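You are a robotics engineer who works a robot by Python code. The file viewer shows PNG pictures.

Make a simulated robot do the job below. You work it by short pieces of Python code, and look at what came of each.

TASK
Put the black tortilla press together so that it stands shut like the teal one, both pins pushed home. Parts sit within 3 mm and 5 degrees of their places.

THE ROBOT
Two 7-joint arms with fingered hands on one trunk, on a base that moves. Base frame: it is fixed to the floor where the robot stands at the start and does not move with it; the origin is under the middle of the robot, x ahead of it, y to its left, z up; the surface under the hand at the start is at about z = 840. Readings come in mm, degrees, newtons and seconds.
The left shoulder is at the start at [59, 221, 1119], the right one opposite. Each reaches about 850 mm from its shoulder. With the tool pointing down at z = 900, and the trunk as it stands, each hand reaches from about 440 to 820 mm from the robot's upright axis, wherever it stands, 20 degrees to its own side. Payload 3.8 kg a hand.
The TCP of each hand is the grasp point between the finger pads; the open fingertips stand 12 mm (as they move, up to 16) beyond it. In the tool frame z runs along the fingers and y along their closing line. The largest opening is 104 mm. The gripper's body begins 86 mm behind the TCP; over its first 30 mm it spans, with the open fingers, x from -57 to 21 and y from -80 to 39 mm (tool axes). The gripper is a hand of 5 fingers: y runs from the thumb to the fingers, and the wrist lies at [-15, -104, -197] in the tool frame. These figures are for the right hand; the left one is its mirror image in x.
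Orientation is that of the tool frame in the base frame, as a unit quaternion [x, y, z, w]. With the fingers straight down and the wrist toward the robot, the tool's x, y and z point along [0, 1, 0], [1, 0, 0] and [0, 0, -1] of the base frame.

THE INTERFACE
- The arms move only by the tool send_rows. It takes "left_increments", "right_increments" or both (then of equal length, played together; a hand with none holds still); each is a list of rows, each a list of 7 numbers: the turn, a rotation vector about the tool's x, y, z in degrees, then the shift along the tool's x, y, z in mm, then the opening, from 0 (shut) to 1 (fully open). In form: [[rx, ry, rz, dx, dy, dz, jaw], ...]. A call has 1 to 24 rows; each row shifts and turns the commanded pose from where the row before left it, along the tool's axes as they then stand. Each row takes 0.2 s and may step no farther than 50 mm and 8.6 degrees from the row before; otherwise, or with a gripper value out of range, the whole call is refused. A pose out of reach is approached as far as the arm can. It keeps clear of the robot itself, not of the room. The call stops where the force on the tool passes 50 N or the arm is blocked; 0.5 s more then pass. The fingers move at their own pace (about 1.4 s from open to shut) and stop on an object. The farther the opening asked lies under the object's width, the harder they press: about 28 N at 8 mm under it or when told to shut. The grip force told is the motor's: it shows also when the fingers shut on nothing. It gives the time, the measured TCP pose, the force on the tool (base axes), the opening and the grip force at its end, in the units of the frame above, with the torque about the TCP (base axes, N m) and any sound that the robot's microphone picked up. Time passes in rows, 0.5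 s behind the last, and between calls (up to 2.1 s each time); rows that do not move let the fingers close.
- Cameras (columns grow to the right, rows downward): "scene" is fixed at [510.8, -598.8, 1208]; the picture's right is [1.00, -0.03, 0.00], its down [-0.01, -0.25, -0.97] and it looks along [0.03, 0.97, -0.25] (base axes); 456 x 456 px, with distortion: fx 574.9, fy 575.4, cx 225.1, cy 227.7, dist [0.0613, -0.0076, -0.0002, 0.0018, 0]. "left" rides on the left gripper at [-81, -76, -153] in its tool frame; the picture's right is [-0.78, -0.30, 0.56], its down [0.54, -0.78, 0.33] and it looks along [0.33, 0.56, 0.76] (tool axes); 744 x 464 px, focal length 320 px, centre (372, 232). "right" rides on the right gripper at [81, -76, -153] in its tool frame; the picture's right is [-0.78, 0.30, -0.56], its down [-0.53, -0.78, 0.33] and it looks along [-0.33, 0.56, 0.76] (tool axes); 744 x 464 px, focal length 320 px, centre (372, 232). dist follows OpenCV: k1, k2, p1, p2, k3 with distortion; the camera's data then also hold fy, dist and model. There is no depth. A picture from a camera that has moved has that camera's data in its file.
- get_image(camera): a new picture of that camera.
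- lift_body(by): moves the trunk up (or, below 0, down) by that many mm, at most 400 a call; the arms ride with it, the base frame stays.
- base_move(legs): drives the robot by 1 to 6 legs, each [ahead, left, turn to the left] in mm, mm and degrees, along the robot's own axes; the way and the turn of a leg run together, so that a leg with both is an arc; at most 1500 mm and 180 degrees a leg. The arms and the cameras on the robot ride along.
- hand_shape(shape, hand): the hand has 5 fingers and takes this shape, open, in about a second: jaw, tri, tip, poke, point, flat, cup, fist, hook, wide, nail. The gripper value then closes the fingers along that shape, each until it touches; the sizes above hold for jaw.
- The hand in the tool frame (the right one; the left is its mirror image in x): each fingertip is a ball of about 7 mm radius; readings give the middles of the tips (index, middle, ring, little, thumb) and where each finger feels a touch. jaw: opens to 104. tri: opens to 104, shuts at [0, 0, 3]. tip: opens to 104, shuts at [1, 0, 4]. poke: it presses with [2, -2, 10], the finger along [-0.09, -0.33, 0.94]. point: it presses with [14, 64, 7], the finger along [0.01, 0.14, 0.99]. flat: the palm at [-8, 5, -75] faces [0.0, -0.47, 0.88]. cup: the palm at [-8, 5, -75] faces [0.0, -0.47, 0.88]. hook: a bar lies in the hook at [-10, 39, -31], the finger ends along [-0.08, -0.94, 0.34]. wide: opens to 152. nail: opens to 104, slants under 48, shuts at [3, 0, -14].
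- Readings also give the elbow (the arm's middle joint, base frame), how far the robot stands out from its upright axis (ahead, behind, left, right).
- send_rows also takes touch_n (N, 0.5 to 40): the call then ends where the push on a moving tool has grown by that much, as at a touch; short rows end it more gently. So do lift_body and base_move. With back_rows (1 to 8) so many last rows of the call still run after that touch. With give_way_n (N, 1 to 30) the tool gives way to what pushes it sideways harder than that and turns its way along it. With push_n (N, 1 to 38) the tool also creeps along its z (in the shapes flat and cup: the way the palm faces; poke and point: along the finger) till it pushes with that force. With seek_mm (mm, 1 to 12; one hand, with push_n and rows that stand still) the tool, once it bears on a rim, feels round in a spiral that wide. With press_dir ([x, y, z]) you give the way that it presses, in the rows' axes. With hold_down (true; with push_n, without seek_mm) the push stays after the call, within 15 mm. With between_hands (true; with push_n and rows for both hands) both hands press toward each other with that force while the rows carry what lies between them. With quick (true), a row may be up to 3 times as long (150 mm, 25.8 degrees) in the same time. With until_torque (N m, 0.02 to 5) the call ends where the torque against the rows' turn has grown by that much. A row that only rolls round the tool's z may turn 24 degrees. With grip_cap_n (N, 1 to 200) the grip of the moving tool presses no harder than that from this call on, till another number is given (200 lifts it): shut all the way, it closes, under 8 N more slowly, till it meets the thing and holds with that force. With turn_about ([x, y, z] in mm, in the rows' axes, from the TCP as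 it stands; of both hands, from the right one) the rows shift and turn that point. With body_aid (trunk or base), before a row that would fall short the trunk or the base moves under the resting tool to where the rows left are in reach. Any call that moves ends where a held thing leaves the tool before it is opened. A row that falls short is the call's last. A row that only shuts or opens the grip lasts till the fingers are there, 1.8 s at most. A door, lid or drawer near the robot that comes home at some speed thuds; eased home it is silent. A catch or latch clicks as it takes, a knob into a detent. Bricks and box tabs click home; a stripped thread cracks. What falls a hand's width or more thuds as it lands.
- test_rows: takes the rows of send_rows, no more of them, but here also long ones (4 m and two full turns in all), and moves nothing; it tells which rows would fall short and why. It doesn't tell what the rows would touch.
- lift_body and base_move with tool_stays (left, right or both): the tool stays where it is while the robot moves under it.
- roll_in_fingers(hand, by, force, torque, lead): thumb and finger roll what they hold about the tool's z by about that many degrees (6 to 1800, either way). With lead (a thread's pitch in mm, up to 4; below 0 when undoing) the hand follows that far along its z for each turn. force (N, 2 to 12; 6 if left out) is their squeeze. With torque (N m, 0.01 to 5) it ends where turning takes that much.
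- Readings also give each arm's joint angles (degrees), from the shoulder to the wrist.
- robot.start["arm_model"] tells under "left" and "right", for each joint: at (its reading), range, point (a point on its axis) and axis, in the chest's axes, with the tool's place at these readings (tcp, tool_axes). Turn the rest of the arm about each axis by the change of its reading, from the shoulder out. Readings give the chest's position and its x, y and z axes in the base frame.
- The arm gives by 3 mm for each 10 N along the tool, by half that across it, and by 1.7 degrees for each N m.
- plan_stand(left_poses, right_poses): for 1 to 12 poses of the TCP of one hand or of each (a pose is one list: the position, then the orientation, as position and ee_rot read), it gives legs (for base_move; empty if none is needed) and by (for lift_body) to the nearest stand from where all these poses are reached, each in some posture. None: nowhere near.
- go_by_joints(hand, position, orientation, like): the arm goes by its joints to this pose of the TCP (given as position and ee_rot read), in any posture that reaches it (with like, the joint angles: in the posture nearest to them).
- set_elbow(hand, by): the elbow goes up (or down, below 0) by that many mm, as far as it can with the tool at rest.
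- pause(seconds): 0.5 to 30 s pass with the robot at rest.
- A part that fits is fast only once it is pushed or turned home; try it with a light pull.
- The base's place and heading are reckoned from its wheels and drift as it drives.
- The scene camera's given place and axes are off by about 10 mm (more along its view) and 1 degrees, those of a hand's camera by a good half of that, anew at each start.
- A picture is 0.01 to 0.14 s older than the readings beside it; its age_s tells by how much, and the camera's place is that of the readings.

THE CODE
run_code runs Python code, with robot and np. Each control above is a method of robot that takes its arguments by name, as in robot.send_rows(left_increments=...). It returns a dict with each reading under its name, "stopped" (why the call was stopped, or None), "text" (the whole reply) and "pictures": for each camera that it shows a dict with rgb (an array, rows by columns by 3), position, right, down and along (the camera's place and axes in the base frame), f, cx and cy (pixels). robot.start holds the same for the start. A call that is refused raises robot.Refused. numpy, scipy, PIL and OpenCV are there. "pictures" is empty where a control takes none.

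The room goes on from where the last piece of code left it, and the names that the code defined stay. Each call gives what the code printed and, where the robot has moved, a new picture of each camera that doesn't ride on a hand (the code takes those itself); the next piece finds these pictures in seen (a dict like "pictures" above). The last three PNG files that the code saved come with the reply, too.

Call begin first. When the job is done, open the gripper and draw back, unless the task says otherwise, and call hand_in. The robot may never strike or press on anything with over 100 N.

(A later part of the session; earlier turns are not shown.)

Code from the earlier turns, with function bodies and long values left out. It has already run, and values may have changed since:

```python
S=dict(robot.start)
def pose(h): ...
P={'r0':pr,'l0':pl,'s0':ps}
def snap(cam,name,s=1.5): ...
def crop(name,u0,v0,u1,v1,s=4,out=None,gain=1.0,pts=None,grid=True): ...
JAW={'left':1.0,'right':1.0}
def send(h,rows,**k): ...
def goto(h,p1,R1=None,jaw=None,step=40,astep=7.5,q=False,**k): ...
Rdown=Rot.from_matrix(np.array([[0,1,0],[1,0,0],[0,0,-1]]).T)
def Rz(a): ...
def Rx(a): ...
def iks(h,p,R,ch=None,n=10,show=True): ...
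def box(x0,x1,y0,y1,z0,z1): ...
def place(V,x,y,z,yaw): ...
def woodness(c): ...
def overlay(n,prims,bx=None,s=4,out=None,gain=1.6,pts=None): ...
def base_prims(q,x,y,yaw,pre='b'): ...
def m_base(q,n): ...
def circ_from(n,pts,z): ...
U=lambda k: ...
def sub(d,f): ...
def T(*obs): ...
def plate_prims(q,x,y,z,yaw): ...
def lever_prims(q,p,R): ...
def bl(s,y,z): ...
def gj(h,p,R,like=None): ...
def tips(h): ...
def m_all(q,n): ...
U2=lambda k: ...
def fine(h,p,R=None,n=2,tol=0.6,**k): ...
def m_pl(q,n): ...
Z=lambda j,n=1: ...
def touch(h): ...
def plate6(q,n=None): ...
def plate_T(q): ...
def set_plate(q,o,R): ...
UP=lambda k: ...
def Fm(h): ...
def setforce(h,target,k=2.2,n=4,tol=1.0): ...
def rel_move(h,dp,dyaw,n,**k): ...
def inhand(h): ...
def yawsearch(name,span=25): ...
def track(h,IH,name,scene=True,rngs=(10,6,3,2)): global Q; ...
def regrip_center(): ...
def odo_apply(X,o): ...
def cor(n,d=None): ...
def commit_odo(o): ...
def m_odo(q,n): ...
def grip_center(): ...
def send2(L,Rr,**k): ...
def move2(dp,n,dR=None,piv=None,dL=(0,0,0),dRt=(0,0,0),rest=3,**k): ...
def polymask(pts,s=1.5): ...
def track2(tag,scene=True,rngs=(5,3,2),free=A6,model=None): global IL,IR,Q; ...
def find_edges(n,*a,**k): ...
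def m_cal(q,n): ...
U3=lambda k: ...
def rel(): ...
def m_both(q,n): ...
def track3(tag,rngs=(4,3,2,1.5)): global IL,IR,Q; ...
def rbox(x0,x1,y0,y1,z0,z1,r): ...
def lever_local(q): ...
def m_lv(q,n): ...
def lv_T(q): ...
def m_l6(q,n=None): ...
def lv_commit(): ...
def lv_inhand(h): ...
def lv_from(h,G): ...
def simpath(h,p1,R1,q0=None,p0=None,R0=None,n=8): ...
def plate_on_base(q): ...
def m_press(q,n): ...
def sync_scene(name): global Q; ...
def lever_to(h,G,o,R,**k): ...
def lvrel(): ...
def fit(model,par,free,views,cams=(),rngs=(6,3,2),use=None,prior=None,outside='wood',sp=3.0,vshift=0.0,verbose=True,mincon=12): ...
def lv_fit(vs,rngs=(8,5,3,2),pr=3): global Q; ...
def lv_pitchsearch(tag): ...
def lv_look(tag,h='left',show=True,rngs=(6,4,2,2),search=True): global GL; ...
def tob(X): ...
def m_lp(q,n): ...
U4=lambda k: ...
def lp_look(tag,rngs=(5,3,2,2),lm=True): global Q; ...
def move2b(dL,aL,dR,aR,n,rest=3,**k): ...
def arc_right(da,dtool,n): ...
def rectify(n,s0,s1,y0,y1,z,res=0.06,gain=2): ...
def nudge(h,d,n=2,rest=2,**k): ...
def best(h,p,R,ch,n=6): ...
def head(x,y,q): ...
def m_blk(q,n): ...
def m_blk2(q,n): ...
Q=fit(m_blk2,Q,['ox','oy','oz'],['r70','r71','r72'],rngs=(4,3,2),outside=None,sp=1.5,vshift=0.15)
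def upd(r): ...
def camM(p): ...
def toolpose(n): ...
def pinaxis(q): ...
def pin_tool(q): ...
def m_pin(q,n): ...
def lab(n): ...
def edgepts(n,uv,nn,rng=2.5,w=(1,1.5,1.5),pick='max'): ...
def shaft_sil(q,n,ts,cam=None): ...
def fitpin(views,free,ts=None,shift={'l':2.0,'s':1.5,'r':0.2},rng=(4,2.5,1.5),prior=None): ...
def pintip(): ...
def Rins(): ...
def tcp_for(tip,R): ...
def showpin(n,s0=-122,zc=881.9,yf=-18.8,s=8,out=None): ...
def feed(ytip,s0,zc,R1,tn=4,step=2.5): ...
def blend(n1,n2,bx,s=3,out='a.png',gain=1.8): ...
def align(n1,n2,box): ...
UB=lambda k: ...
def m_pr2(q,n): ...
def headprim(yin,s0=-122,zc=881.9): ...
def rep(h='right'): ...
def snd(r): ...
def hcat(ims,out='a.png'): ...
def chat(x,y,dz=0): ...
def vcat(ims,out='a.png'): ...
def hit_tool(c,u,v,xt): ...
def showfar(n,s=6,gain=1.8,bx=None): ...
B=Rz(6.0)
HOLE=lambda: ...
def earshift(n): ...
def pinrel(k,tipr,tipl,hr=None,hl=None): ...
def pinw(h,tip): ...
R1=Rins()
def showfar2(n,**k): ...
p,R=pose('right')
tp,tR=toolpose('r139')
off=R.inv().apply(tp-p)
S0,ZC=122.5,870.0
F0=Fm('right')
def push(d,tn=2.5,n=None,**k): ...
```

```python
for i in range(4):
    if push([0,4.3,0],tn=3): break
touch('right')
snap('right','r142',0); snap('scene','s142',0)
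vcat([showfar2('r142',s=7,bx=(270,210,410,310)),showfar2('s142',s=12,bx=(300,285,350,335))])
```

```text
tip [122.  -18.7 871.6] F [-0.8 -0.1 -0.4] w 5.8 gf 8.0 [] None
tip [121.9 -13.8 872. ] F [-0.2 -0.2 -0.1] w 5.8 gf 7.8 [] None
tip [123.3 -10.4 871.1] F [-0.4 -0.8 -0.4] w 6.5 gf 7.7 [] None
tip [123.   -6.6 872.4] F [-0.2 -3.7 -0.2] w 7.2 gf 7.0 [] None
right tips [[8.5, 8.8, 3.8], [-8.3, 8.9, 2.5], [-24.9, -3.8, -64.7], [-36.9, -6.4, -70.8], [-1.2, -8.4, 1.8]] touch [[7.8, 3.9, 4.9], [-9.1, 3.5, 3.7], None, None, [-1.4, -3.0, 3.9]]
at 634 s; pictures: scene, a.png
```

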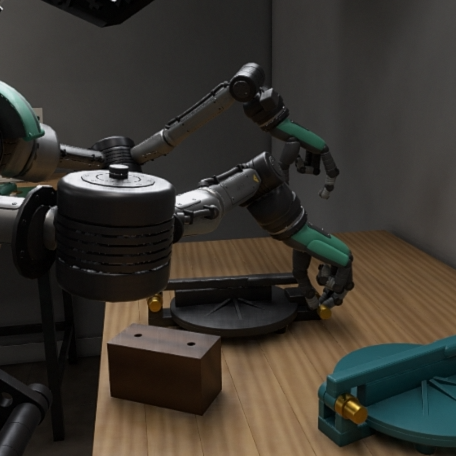

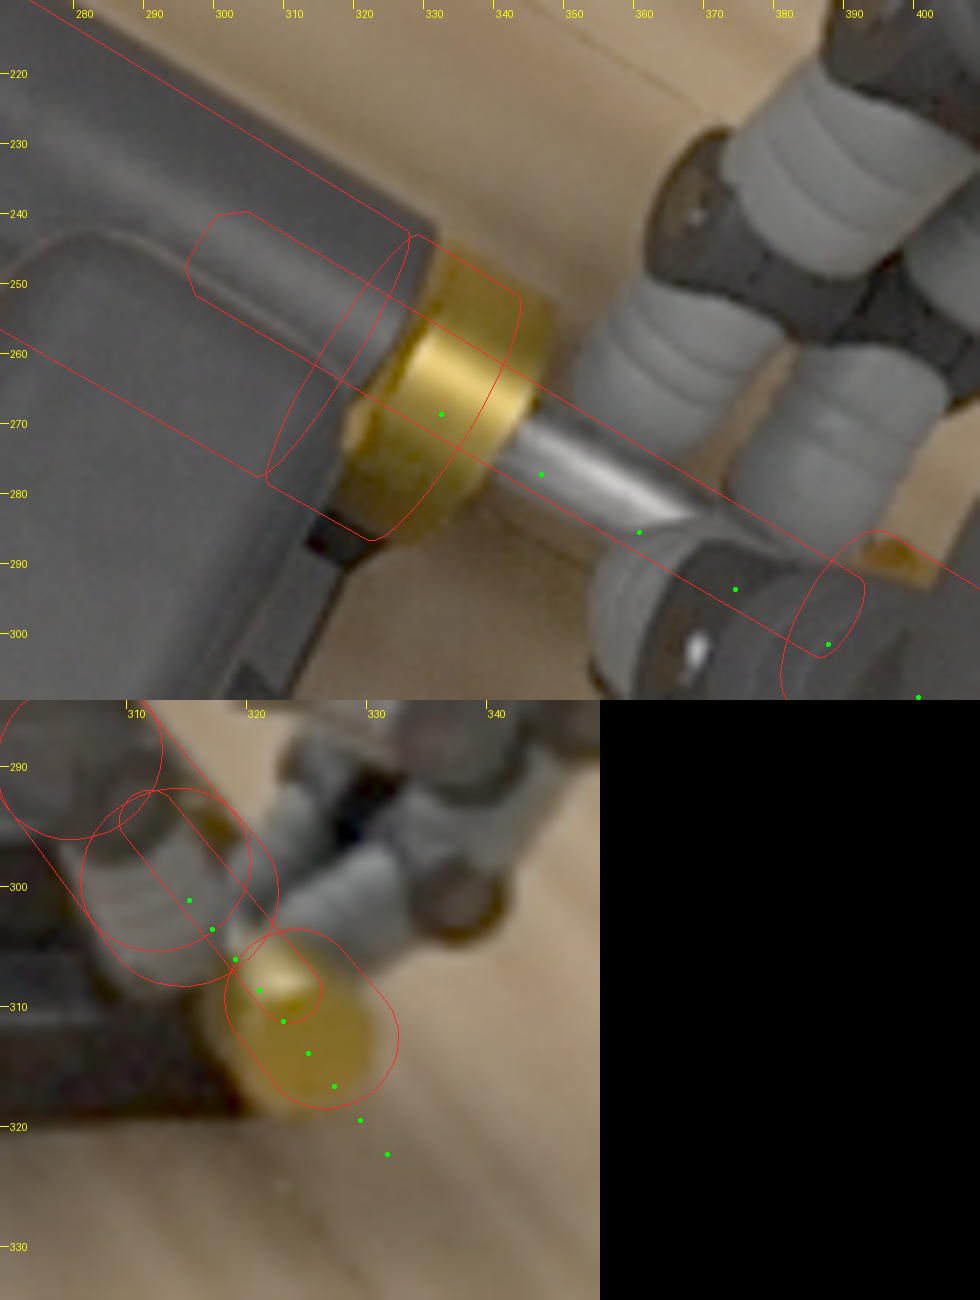

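```python
for j in [0.08,0.16,0.28]: send('right',Z(j,3))
touch('right')
p,R=pose('right'); goto('right',p+B.apply([0,-6,75]),R,step=8,touch_n=4)
snap('right','r143'); snap('scene','s143',0); crop('s143',285,275,355,330,s=10,out='a.png',gain=2)
upd(robot.hand_shape(shape='wide',hand='right')); JAW['right']=1; print(S['right_width']); touch('right')
for j in [0.85,0.78,0.7,0.6,0.52]:
    send('right',Z(j,4),grip_cap_n=200); print(j,S['right_width'],pose('right')[0]); touch('right')
send('right',Z(0.85,4))
Rc=Rz(96)*Rdown; pc=bl(124,-26,875); iks('right',pc,Rc); iks('right',bl(124,-8,875),Rc)
```

```text
right tips [[7.7, 20.8, 4.7], [-8.9, 21.3, 4.5], [-24.4, -7.1, -55.3], [-35.6, -7.9, -62.2], [-0.6, -22.3, 2.9]] touch None
right pos [658.9 213.7 951.7] F [-0.3, 0.0, -0.2] T [0.02, -0.01, -0.01] w 27.8 gf 0.1 stopped None t 641.2
   err [ 1.8 -0.3 -1.4] ang 0.0
150.6
right tips [[5.6, 81.0, -13.1], [-10.9, 81.3, -11.7], [-29.2, 77.0, -13.0], [-45.5, 71.0, -29.4], [-0.9, -82.1, -14.4]] touch None
0.85 128.1 [659.  213.7 951.6]
right tips [[5.3, 71.8, -4.6], [-11.2, 71.7, -3.7], [-28.0, 72.3, -6.6], [-42.4, 68.6, -28.4], [0.1, -72.4, -5.9]] touch None
0.78 118.7 [659.  213.7 951.6]
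right tips [[5.5, 64.9, -2.3], [-10.6, 67.1, 0.3], [-28.2, 67.4, -3.9], [-43.6, 64.4, -23.8], [0.0, -66.1, -1.7]] touch None
0.7 98.0 [659.  213.7 951.6]
right tips [[5.9, 60.9, 2.7], [-11.0, 59.6, 3.6], [-27.5, 60.9, -1.0], [-42.7, 59.0, -20.5], [-0.4, -60.0, 1.2]] touch None
0.6 90.0 [659.  213.7 951.6]
right tips [[6.2, 52.4, 4.0], [-11.0, 51.1, 4.0], [-26.9, 53.5, 0.1], [-42.4, 52.1, -16.7], [0.3, -52.7, 3.9]] touch None
0.52 79.2 [659.  213.7 951.6]
right tips [[6.1, 47.2, 4.0], [-11.9, 46.9, 3.8], [-27.4, 48.1, 0.2], [-42.2, 48.0, -14.8], [-0.3, -47.3, 3.6]] touch None
  q [ 93.2   0.9 -86.4  44.4 -65.7  66.6 120.2] margin 24 elbow [ 422.8  -60.4 1088.9]
  q [ 86.8  -0.3 -71.2  44.4  98.2 -72.3 -58.1] margin 23 elbow [ 418.5  -55.4 1064.1]
  q [ 80.3  -3.7 -54.6  44.4  81.1 -78.8 -58.1] margin 19 elbow [ 411.   -42.4 1039.9]
  q [ 93.3  -2.7 -86.2  40.8 -66.   66.6 120.1] margin 20 elbow [ 420.7  -42.2 1089.3]
  q [ 87.5  -3.8 -71.8  40.8  98.5 -71.6 -58.4] margin 19 elbow [ 416.9  -38.  1068. ]
at 652 s; pictures: scene, r143.png, a.png
```

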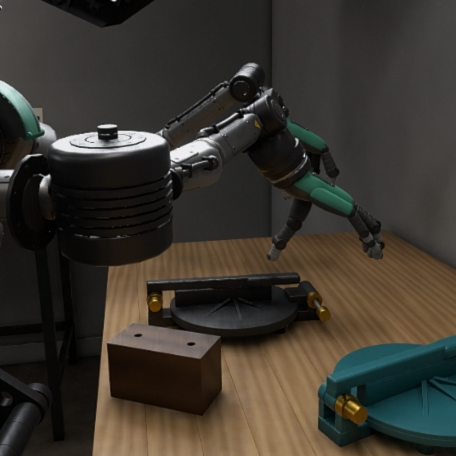

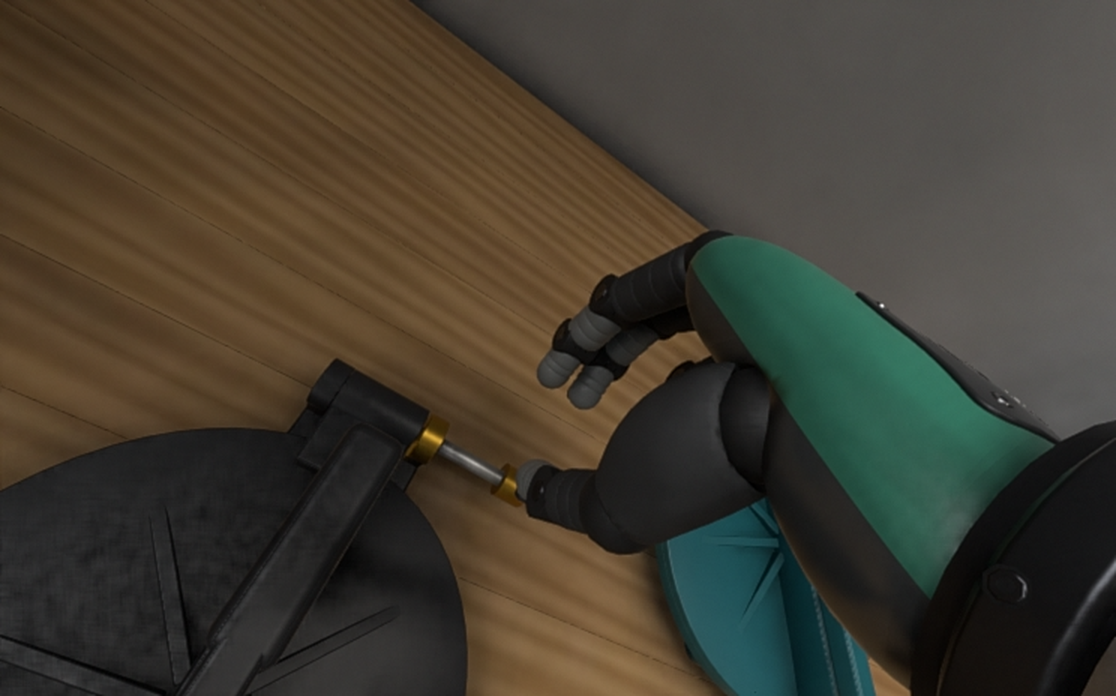

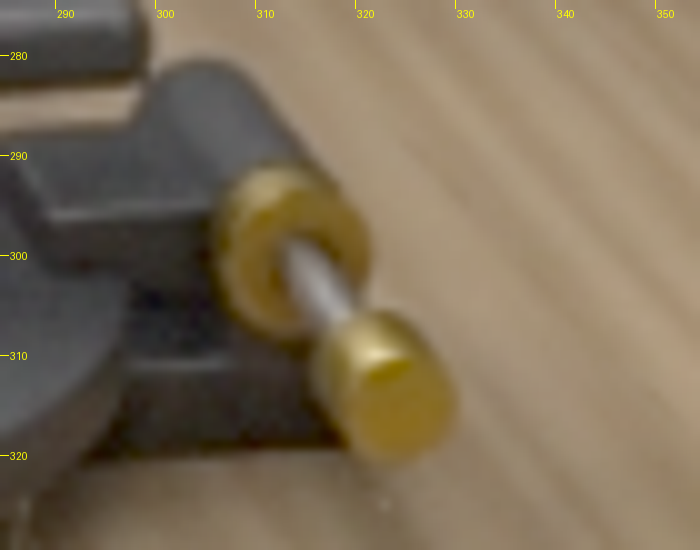

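```python
pc=bl(121.3,-26.6,872.5); send('right',Z(0.88,3))
q=simpath('right',pc+[0,0,80],Rc,n=6)
goto('right',pc+[0,0,80],Rc,step=15,astep=6)
snap('right','r144',0); q=fit(m_pr2,Q,['bx','by','byaw'],['r144'],rngs=(4,2,1.5),use=UB,sp=1.5)
r=goto('right',pc+[0,0,25],Rc,step=8,touch_n=3); touch('right'); print(np.array([tob(x) for x in tips('right')]))
snap('right','r145'); snap('scene','s145',0); snap('left','l145')
```

```text
[ 97.  16. -82.  85.  61. -68.  50.] e 0.0 m 39 [ 420. -139. 1108.]
   [ 95.  17. -79.  82.  68. -64.  30.] e 0.0 m 40 [ 419. -141. 1100.]
   [ 93.  15. -76.  77.  78. -62.   9.] e 0.0 m 38 [ 420. -135. 1094.]
   [ 92.  12. -73.  70.  87. -64. -12.] e 0.0 m 35 [ 422. -120. 1090.]
   [ 92.   8. -71.  60.  95. -70. -33.] e 0.0 m 31 [ 424.  -96. 1092.]
   [ 94.   1. -71.  47. 102. -77. -53.] e 0.0 m 24 [ 424.  -61. 1103.]
right pos [651.1 245.5 954.9] F [0.8, -0.8, -1.2] T [0.02, -0.02, -0.03] w 133.3 gf 0.1 stopped None t 656.1
   err [-1.3  0.7  2.4] ang 0.3
{'r144': (584, 0.79)} {'bx': 529.26, 'by': 256.8, 'byaw': 5.58} 
right pos [652.2 243.7 896.7] F [0.0, -0.4, 0.1] T [0.0, 0.0, 0.01] w 133.3 gf 0.1 stopped None t 658.9
   err [-0.2 -1.1 -0.8] ang 0.5
right tips [[5.6, 73.1, -7.2], [-11.8, 74.4, -5.4], [-27.0, 73.9, -8.8], [-43.1, 66.3, -26.1], [-0.4, -73.0, -6.6]] touch None
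[[ 115.3   45.5  903.4]
 [ 132.7   46.8  901.5]
 [ 147.9   46.3  904.8]
 [ 164.1   38.9  922.1]
 [ 121.5 -100.6  903.9]]
at 659 s; pictures: scene, r145.png, l145.png
```

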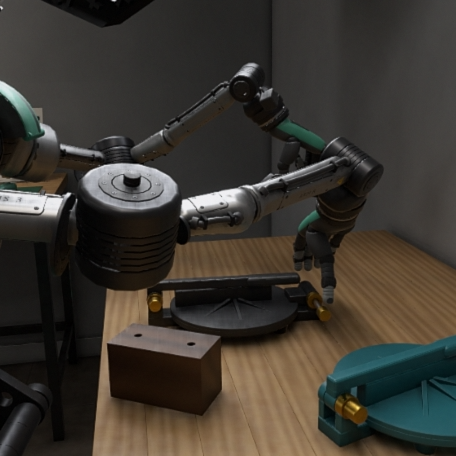

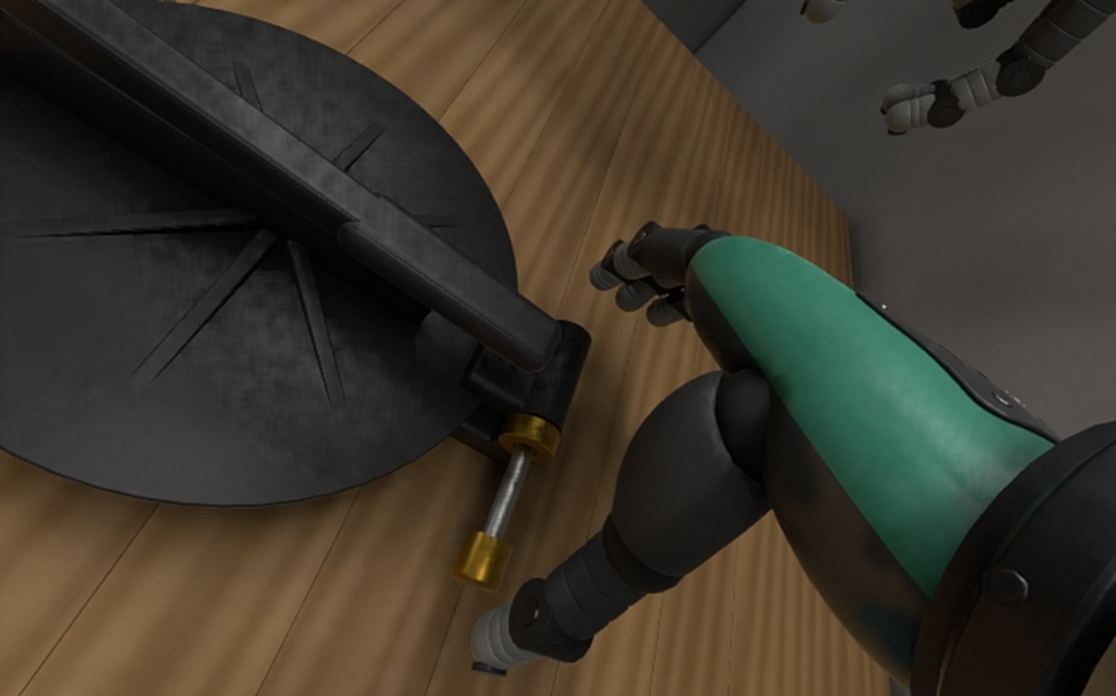

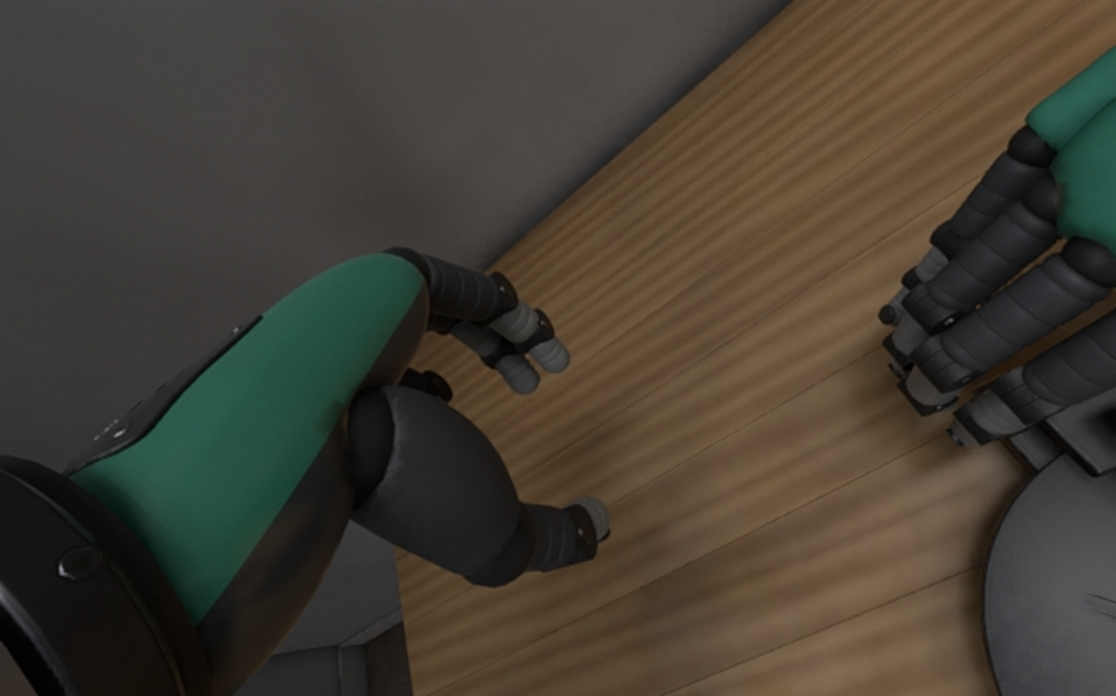

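```python
r=goto('right',pc,Rc,step=4,touch_n=2.5); fine('right',pc,Rc); F0=Fm('right'); rep()
send('right',Z(0.82,4)); rep(); print(np.array([tob(x) for x in tips('right')]))
snap('right','r146',0); snap('scene','s146',0)
pr={k:v for k,v in m_press(Q,'r').items() if k in('bfe1','bfe2')}; pr['h']=headprim(-68,122.3,871.6); tp=tips('right')[[0,1,4]]
hcat([overlay('r146',pr,bx=(280,160,450,464),s=3,gain=2,pts=tp),overlay('s146',pr,bx=(295,270,350,340),s=10,gain=2,pts=tp)])
```

```text
right pos [653.4 245.9 872.7] F [-0.2, 0.3, -0.3] T [-0.02, -0.03, 0.02] w 133.3 gf 0.0 stopped None t 660.7
   err [1.  1.1 0.2] ang 0.5
right pos [650.9 245.4 871.8] F [0.1, -0.6, 0.3] T [0.0, 0.02, 0.0] w 133.3 gf 0.1 stopped None t 662.0
   err [-1.5  0.6 -0.7] ang 0.40
jaw 0.88 w 133.3 gf 0.0 tcp [120.  -25.9 871.6] F [0. 0. 0.] []  None
jaw 0.82 w 124.7 gf 0.0 tcp [119.9 -25.7 871.6] F [ 0.3 -0.9  0. ] []  None
[[113.1  43.7 874.5]
 [130.4  44.5 873.1]
 [147.   44.4 877.3]
 [162.6  38.4 895.5]
 [119.7 -95.7 876.3]]
at 665 s; pictures: scene, a.png
```

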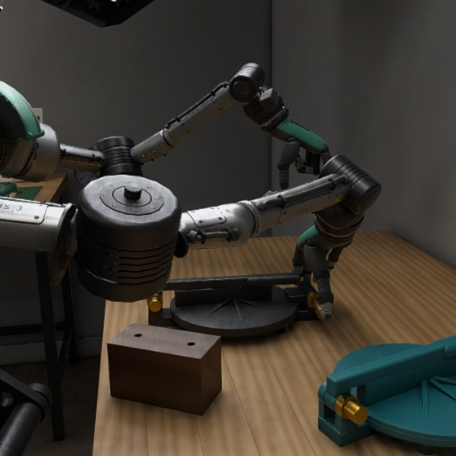

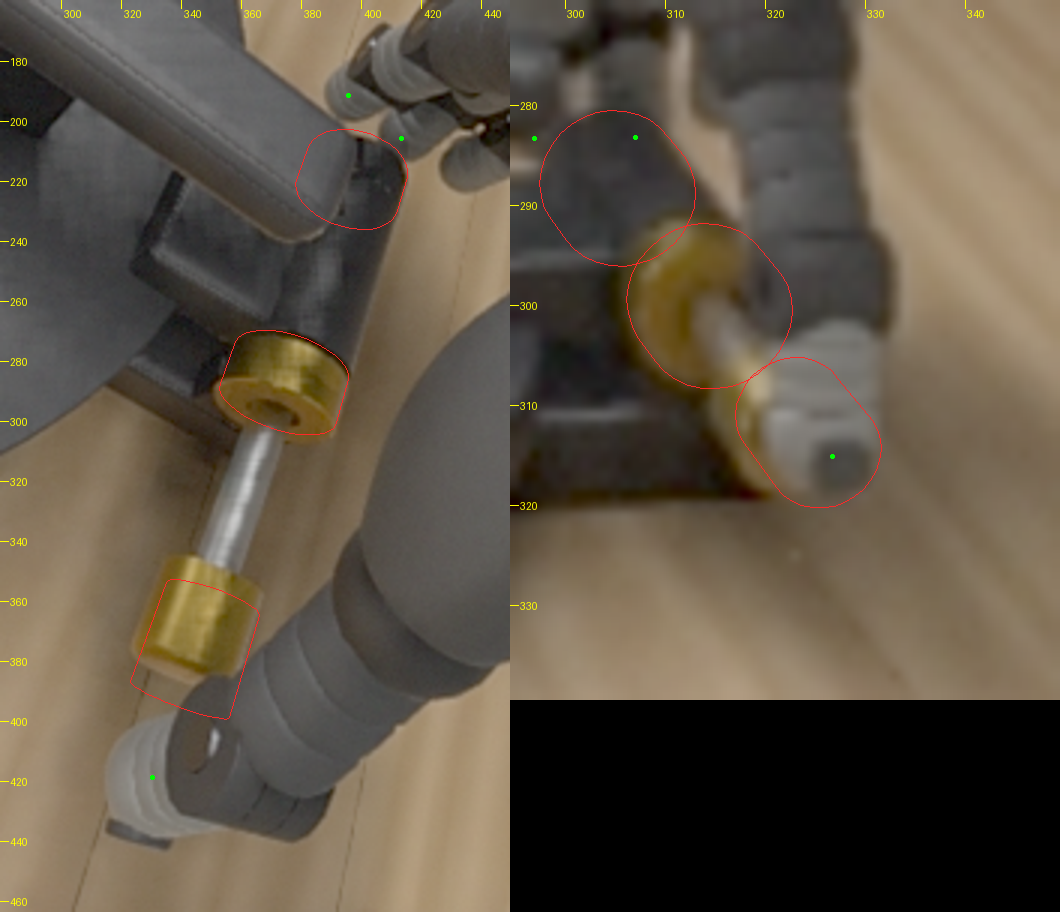

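```python
nudge('right',B.apply([1.4,1.6,-0.8]))
for j in [0.78,0.75,0.72]:
    r=send('right',Z(j,4)); rep(); print(snd(r))
    if S.get('right_touch'): break
```

```text
[121.  -23.7 872.4] [-0.37, -0.32, -0.24] None
jaw 0.78 w 120.4 gf 0.0 tcp [120.9 -23.7 872.4] F [ 0.4 -0.3 -0.3] []  None
[]
jaw 0.75 w 114.0 gf 0.0 tcp [120.8 -23.5 872.4] F [ 0.2 -0.8  0.1] []  None
[]
jaw 0.72 w 110.2 gf 0.0 tcp [120.8 -23.7 872.8] F [-0.  -1.5  0.1] [None, None, None, None, [121.0, -77.5, 878.1]]  None
[]
at 670 s; pictures: scene
```

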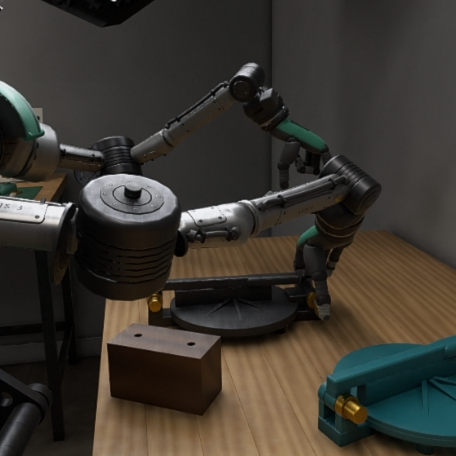

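```python
for j in [0.695,0.67,0.645]:
    r=send('right',Z(j,5),give_way_n=2); rep(); s=snd(r); print(s)
    if s or r['stopped']: break
snap('right','r147',0); snap('scene','s147',0); tp=tips('right')[[0,1,4]]
hcat([overlay('r147',pr,bx=(280,160,450,464),s=3,gain=2,pts=tp),overlay('s147',pr,bx=(295,270,350,340),s=10,gain=2,pts=tp)])
```

```text
jaw 0.695 w 105.6 gf 0.1 tcp [120.6 -23.6 873.5] F [-0.3 -1.4  1.1] [[115.1, 29.8, 881.4], None, None, None, [120.5, -77.2, 877.6]]  None
[]
jaw 0.67 w 98.6 gf 0.1 tcp [119.5 -21.7 875.6] F [-1.3  1.2  3. ] [[113.8, 30.2, 878.9], [129.8, 30.5, 871.6], None, None, [120.1, -76.8, 879.6]]  None
[]
jaw 0.645 w 99.9 gf 0.0 tcp [117.4 -20.4 877.2] F [-1.6  4.7  2.3] [[113.6, 27.8, 878.1], None, None, None, [120.0, -77.9, 879.1]]  None
[]
at 674 s; pictures: scene, a.png
```

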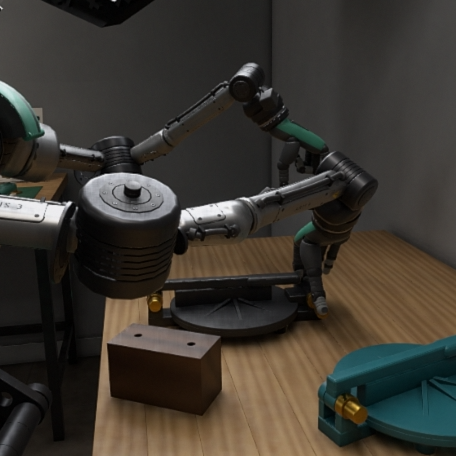

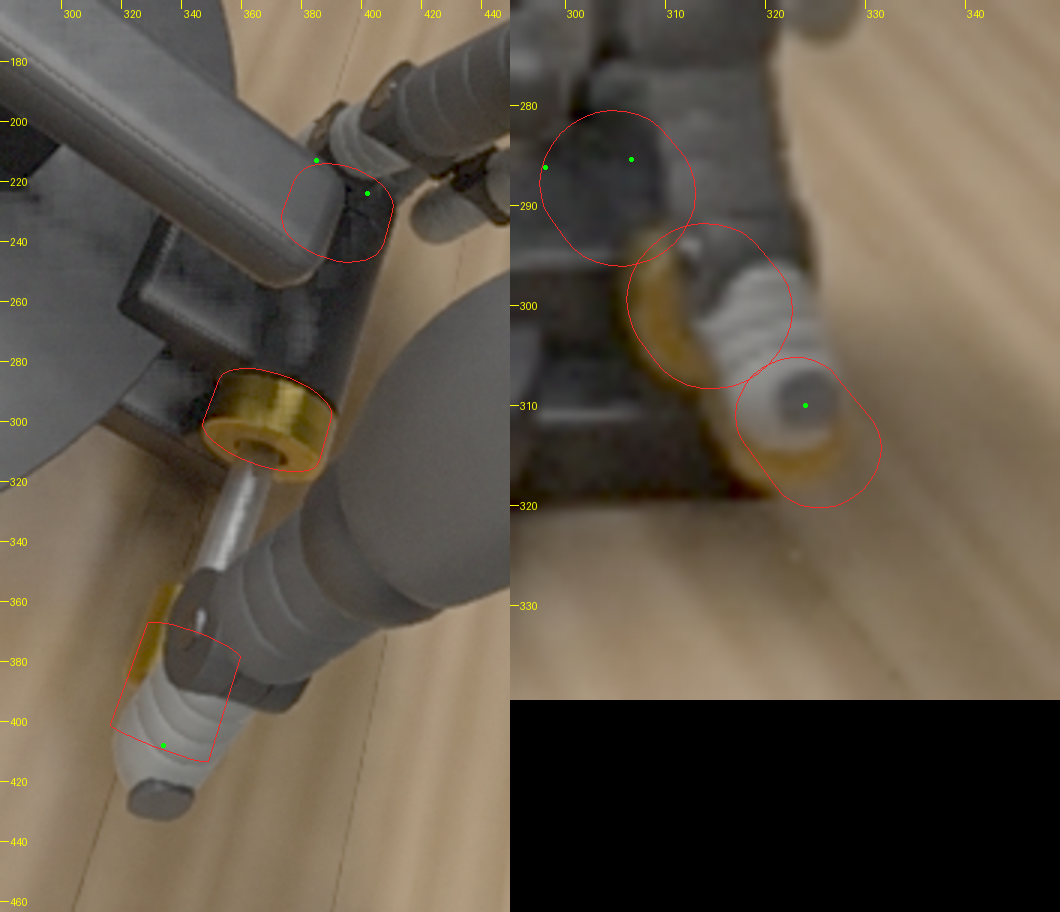

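```python
for j in [0.72,0.8,0.88]: send('right',Z(j,3)); rep()
touch('right')
p,R=pose('right'); goto('right',p+[0,0,70],Rc,step=8,touch_n=4)
snap('right','r148',0); snap('scene','s148',0)
q=fit(m_pr2,Q,['bx','by','byaw'],['r148'],rngs=(4,2,1.5),use=UB,sp=1.5)
pr['h']=headprim(-62,122.3,871.6)
hcat([overlay('r148',pr,s=5,gain=2),overlay('s148',pr,bx=(295,270,350,340),s=10,gain=2)])
```

```text
jaw 0.72 w 110.5 gf 0.1 tcp [118.4 -20.8 876.1] F [ 0.2 -0.1  0.2] [None, None, None, None, [119.3, -78.0, 876.7]]  None
jaw 0.8 w 122.5 gf 0.1 tcp [119.1 -20.8 876.1] F [ 0.6 -0.8 -0.2] []  None
jaw 0.88 w 133.6 gf 0.1 tcp [119.3 -21.  876. ] F [-0.  -0.1  0. ] []  None
right tips [[5.7, 73.0, -6.8], [-10.3, 74.4, -6.3], [-26.5, 73.2, -8.9], [-44.1, 70.5, -30.4], [0.4, -73.0, -7.3]] touch None
right pos [651.1 251.1 947.3] F [0.0, -0.2, -1.0] T [0.02, -0.01, -0.01] w 133.6 gf 0.2 stopped None t 680.9
   err [1.3 0.9 1.3] ang 0.2
{'r148': (556, 0.14)} {'bx': 529.55, 'by': 257.71, 'byaw': 6.0}
at 681 s; pictures: scene, a.png
```

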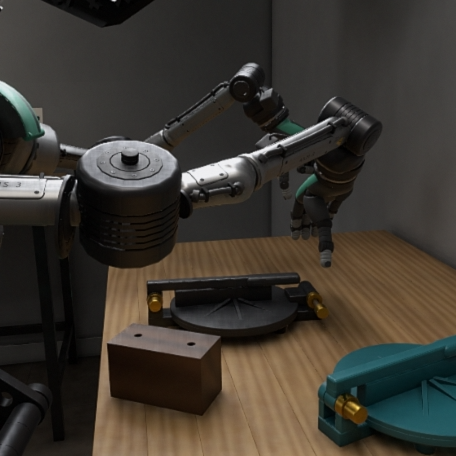

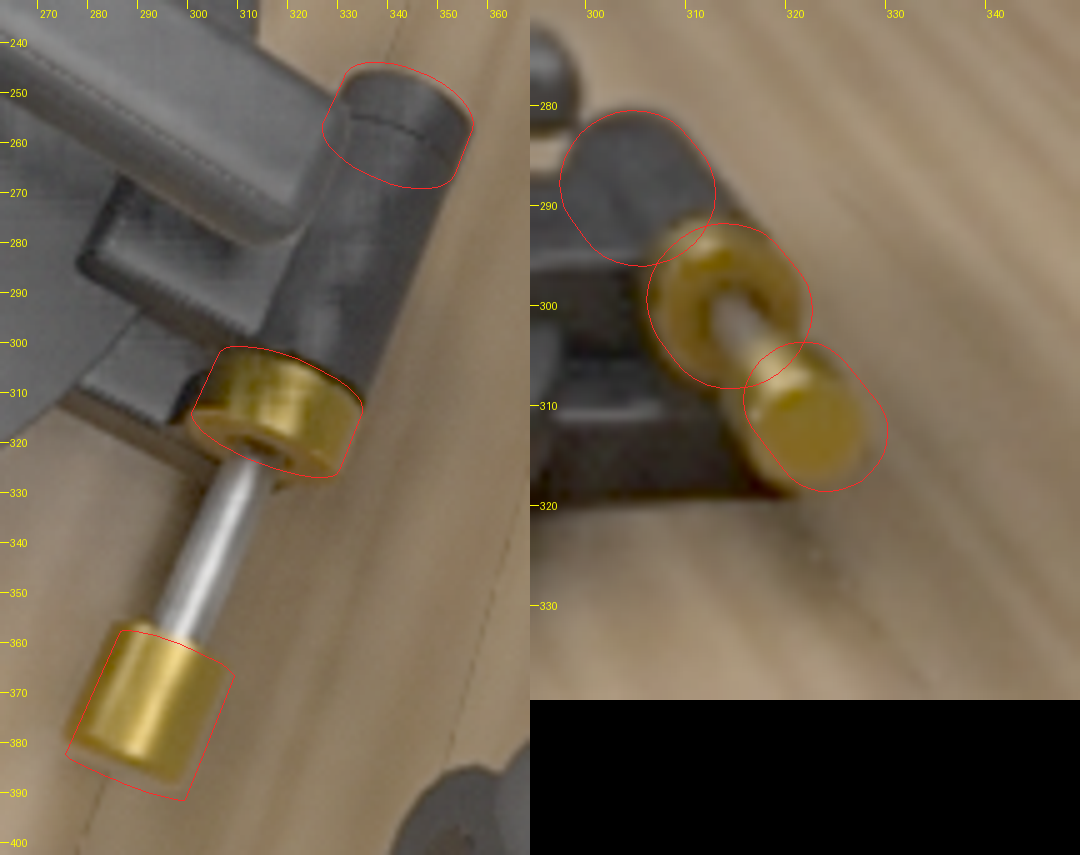

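```python
upd(robot.hand_shape(shape='tip',hand='right')); JAW['right']=1
for j in [0.75,0.55]: send('right',Z(j,4))
touch('right')
Rp=Rz(6)*Rx(20)*Rz(90)*Rdown; th=np.array(S['right_fingertips'][4])
def thumb_to(s,y,z): return bl(s,y,z)-Rp.apply(th)
pt=thumb_to(122.6,-75.5-7-7,871.3)
goto('right',pt+[0,0,45],Rp,step=10,astep=4)
r=goto('right',pt,Rp,step=5,touch_n=2.5); fine('right',pt,Rp); F0=Fm('right')
print(np.array([tob(x) for x in tips('right')]))
snap('right','r149',0); snap('scene','s149',0); tp=tips('right')[[0,4]]; pr['h']=headprim(-60,122.3,871.6)
hcat([overlay('r149',pr,bx=(280,130,450,400),s=3,gain=2,pts=tp),overlay('s149',pr,bx=(295,270,350,340),s=10,gain=2,pts=tp)])
```

```text
right tips [[-0.3, 35.8, 3.9], [-8.8, -3.0, -47.1], [-24.6, -6.7, -55.0], [-37.1, -8.3, -61.9], [0.2, -37.4, 2.1]] touch None
right pos [654.2 217.6 930.3] F [0.1, -0.7, -0.3] T [0.02, -0.03, 0.0] w 55.6 gf 0.1 stopped None t 686.4
   err [-2.7  0.9 -0.8] ang 0.6
right pos [657.  215.2 886.3] F [-0.3, -0.8, -0.5] T [0.0, -0.05, -0.02] w 55.6 gf 0.0 stopped None t 688.5
   err [ 0.1 -1.5  0.2] ang 0.4
right pos [655.8 217.1 883.9] F [0.4, -1.6, -0.3] T [-0.01, -0.03, -0.03] w 55.6 gf 0.0 stopped None t 689.5
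   err [-1.1  0.4 -2.2] ang 0.50
[[121.8 -19.4 892.3]
 [130.4 -73.1 927.3]
 [146.3 -79.2 933.5]
 [158.8 -82.9 939.5]
 [121.7 -88.9 869.3]]
at 690 s; pictures: scene, a.png
```

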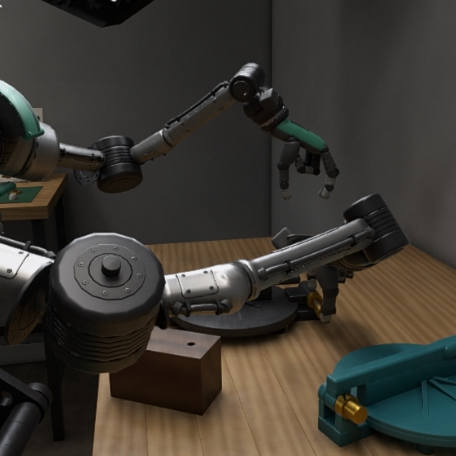

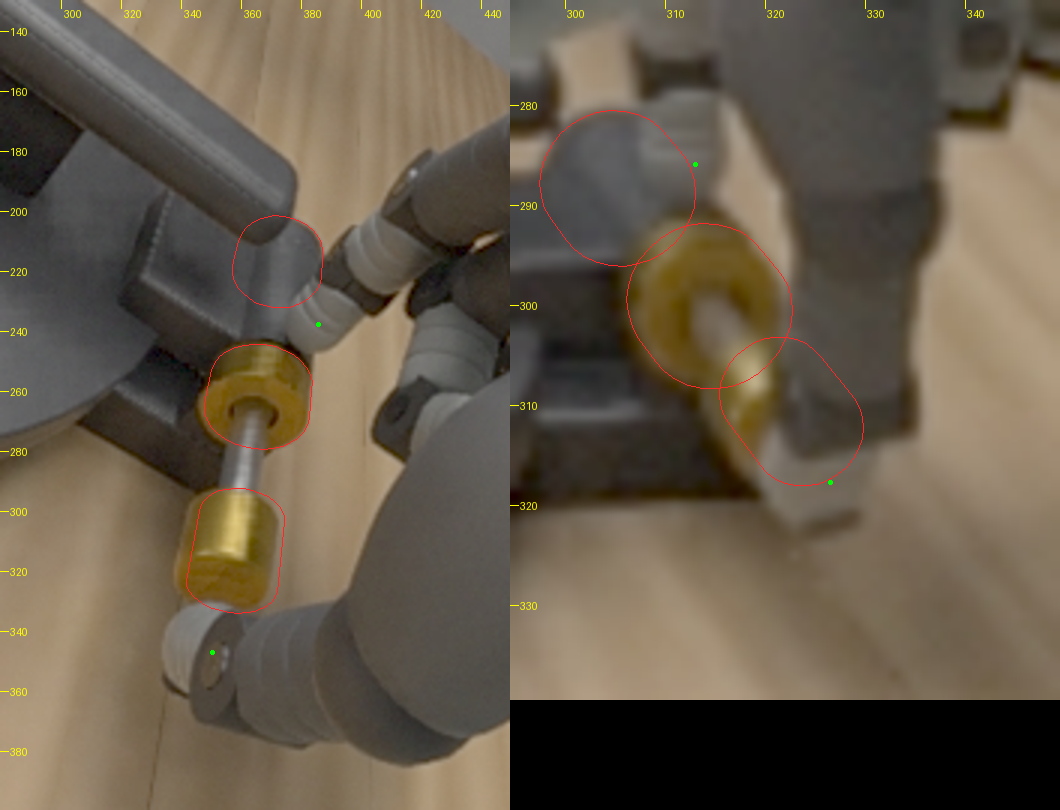

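```python
print(S['right_elbow'],S['right_joint angles'])
if S['right_elbow'][2]<1020:
    r=upd(robot.set_elbow(hand='right',by=50)); print(r['stopped'],S['right_elbow'],S['right_joint angles'])
F0=Fm('right'); print(tob(tips('right')[4]))
def pushT(d,tn=6,n=None,**k):
    p,R=pose('right'); v=R.inv().apply(B.apply(d)); n=n or max(1,int(np.ceil(np.linalg.norm(d)/1.0)))
    r=send('right',[[0,0,0,*(v/n).tolist(),JAW['right']]]*n,touch_n=tn,**k); stp=r['stopped']; s=snd(r)
    F=Fm('right'); p,R=pose('right'); t=[None if x is None else tob(p+R.apply(x)).round(1).tolist() for x in (S.get('right_touch') or [])]
    print('thumb',tob(tips('right')[4]),'F',B.inv().apply(F-F0).round(1),t,s,stp); return stp,B.inv().apply(F-F0)
d=np.array([122.3,-88,870.8])-tob(tips('right')[4]); pushT(d,tn=2)
for i in range(4):
    stp,F=pushT([0,2.5,0],tn=5)
    if stp or F[1]<-5: break
```

```text
[404.3, -114.0, 1016.0] [76.1, 10.6, -58.6, 53.8, 107.0, -69.9, -68.4]
None [416.7, -132.1, 1067.6] [88.6, 14.7, -84.5, 54.2, 133.4, -60.1, -74.3]
[121.9 -89.5 871. ]
thumb [123.3 -87.  869.6] F [ 0.7  0.4 -0.5] [] [] None
thumb [123.5 -85.7 869.8] F [0.6 0.2 0. ] [] [] None
thumb [123.3 -83.5 869.3] F [ 0.4 -2.2  0.2] [None, None, None, None, [123.3, -77.6, 869.5]] [] None
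thumb [123.5 -82.9 868.7] F [ 0.1 -5.2  0.2] [None, None, None, None, [122.8, -77.4, 870.0]] [] None
at 699 s; pictures: scene
```

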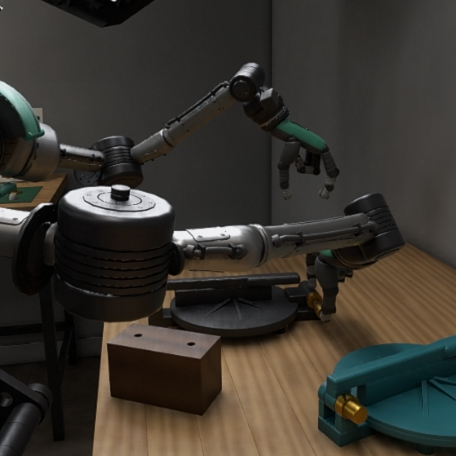

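```python
pushT([0,-4,0.8],tn=20)
upd(robot.hand_shape(shape='tip',hand='left')); JAW['left']=1
for j in [0.6,0.3,0.15,0.07]: send('left',Z(j,3))
touch('left')
Rb=Rz(6)*Rx(-45)*Rdown; tm=np.array(S['left_fingertips'])[[0,4]].mean(0)
pb=bl(122.3,30.7+7+8,870)-Rb.apply(tm)
print(S['left_joint angles']); q=simpath('left',pb+B.apply([0,30,60]),Rb,n=5); simpath('left',pb,Rb,q0=q,p0=pb+B.apply([0,30,60]),R0=Rb,n=2)
```

```text
thumb [122.8 -82.8 870.4] F [ 0.8 -3.4 -0.5] [None, None, None, None, [122.6, -77.2, 870.8]] [] None
left tips [[-0.8, 10.4, 4.2], [8.1, -4.6, -47.0], [24.0, -6.7, -55.9], [37.2, -8.2, -62.5], [0.1, -10.4, 2.5]] touch None
[68.1, 52.7, -34.6, 98.5, 51.6, -89.5, 31.8]
   [ 66.  58. -37. 101.  60. -81.  38.] e 0.0 m 34 [ 288.  594. 1044.]
   [ 63.  62. -38. 103.  67. -71.  43.] e 0.0 m 41 [ 269.  606. 1046.]
   [ 59.  65. -39. 105.  73. -61.  46.] e 0.0 m 39 [ 251.  615. 1046.]
   [ 54.  68. -40. 106.  79. -50.  48.] e 0.0 m 38 [ 236.  622. 1045.]
   [ 44.  67. -34. 107.  83. -42.  47.] e 0.0 m 37 [ 223.  621. 1028.]
   [ 39.  63. -32. 107.  77. -42.  47.] e 0.0 m 37 [ 226.  610. 1003.]
   [ 36.  58. -32. 105.  72. -41.  48.] e 0.0 m 39 [229. 598. 982.]
at 709 s; pictures: scene
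```

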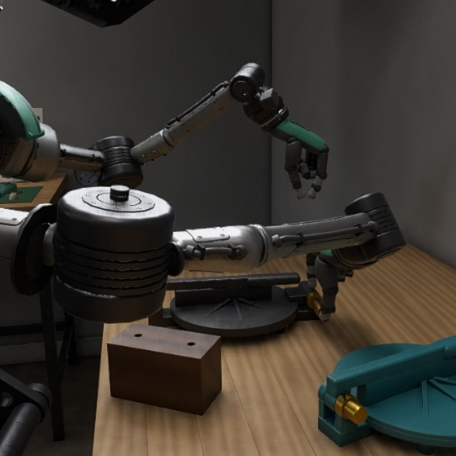

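```python
pushT([0,-4,0],tn=20); FL0=Fm('left')
goto('left',pb+B.apply([0,35,50]),Rb,step=12,astep=5)
r=goto('left',pb+B.apply([0,5,0]),Rb,step=6,touch_n=2.5); fine('left',pb+B.apply([0,5,0]),Rb)
FL0=Fm('left'); print(np.array([tob(x) for x in tips('left')]))
snap('left','l150'); snap('right','r150')
```

```text
thumb [123.8 -87.  870.8] F [0.5 0.6 0. ] [] [] None
left pos [640.1 352.9 922.4] F [-1.1, -0.2, -0.3] T [0.0, -0.02, 0.02] w 5.4 gf 0.0 stopped None t 714.4
   err [-1.8 -1.3  0.3] ang 0.2
left pos [646.4 324.7 871.2] F [0.1, -0.2, 0.1] T [0.0, 0.02, 0.04] w 5.4 gf 0.1 stopped None t 717.3
   err [ 1.3  0.3 -0.9] ang 0.2
left pos [645.7 324.5 873.3] F [-0.2, -0.7, 0.3] T [-0.02, 0.03, 0.0] w 5.4 gf 0.1 stopped None t 718.4
   err [0.6 0.1 1.2] ang 0.22
[[133.2  50.4 871.2]
 [118.5  92.2 900.8]
 [116.3 109.3 894.6]
 [115.  123.7 891.3]
 [110.3  50.9 871.1]]
at 719 s; pictures: scene, l150.png, r150.png
```

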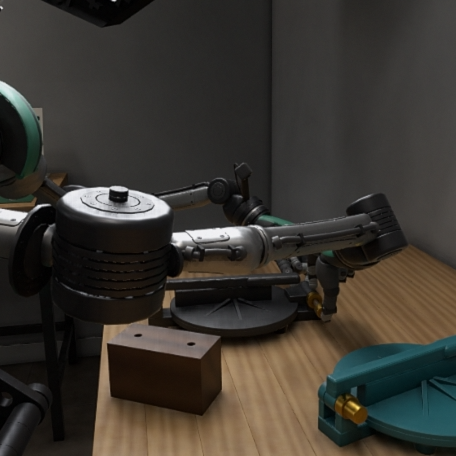

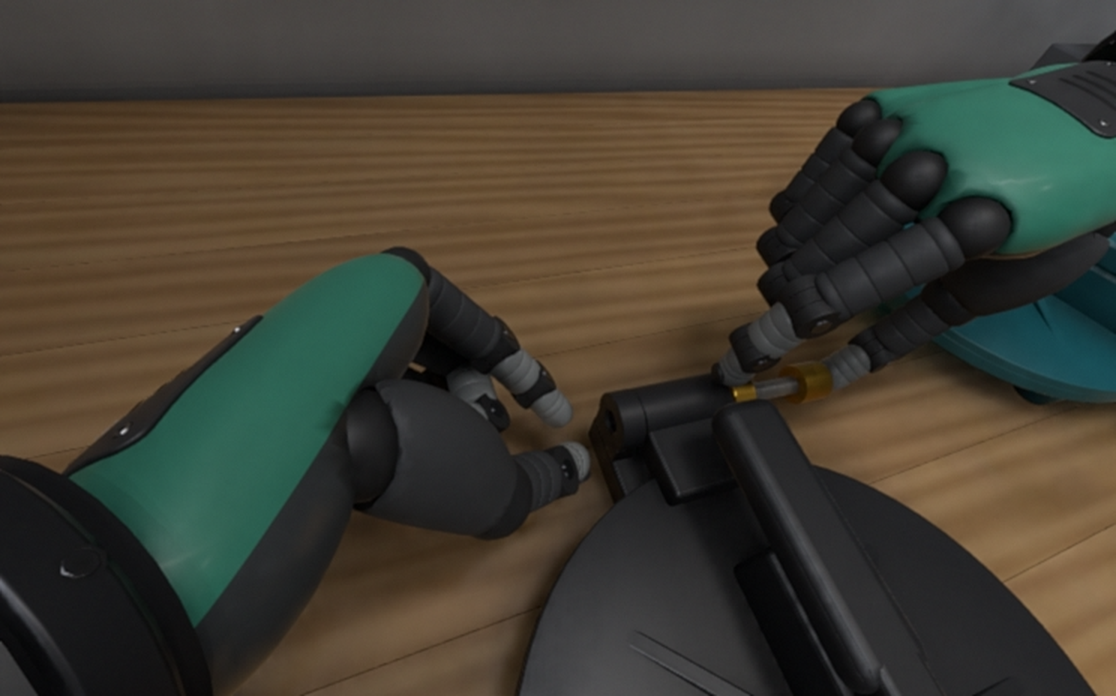

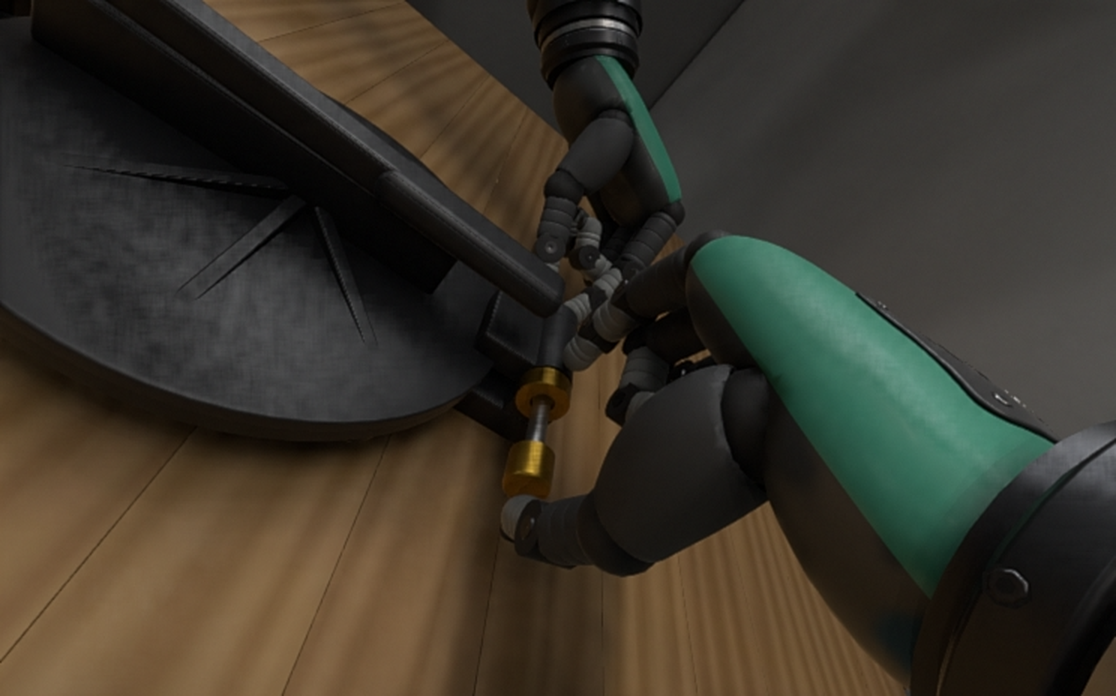

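```python
send('left',Z(0.02,4)); touch('left'); nudge('left',B.apply([0,-6,-3]))
print(np.array([tob(x) for x in tips('left')[[0,4]]]))
snap('left','l151',0); tp=tips('left')[[0,4]]
d=base_prims(Q,Q['bx'],Q['by'],Q['byaw']); foot=[bl(tob(x)[0],30.7,tob(x)[2]) for x in tp]
overlay('l151',{k:d[k] for k in ('bfe2','bfp2')},bx=(340,230,460,345),s=8,gain=2.4,pts=np.vstack([tp,foot]))
```

```text
left tips [[-1.3, 8.4, 4.1], [8.1, -4.6, -47.0], [25.1, -6.9, -57.0], [35.7, -8.1, -63.1], [0.0, -9.3, 3.6]] touch None
[123.2  46.9 870.4] [0.11, -0.24, 0.43] None
[[131.6  43.  868.4]
 [113.9  44.4 867.9]]
at 721 s; pictures: scene, a.png
```

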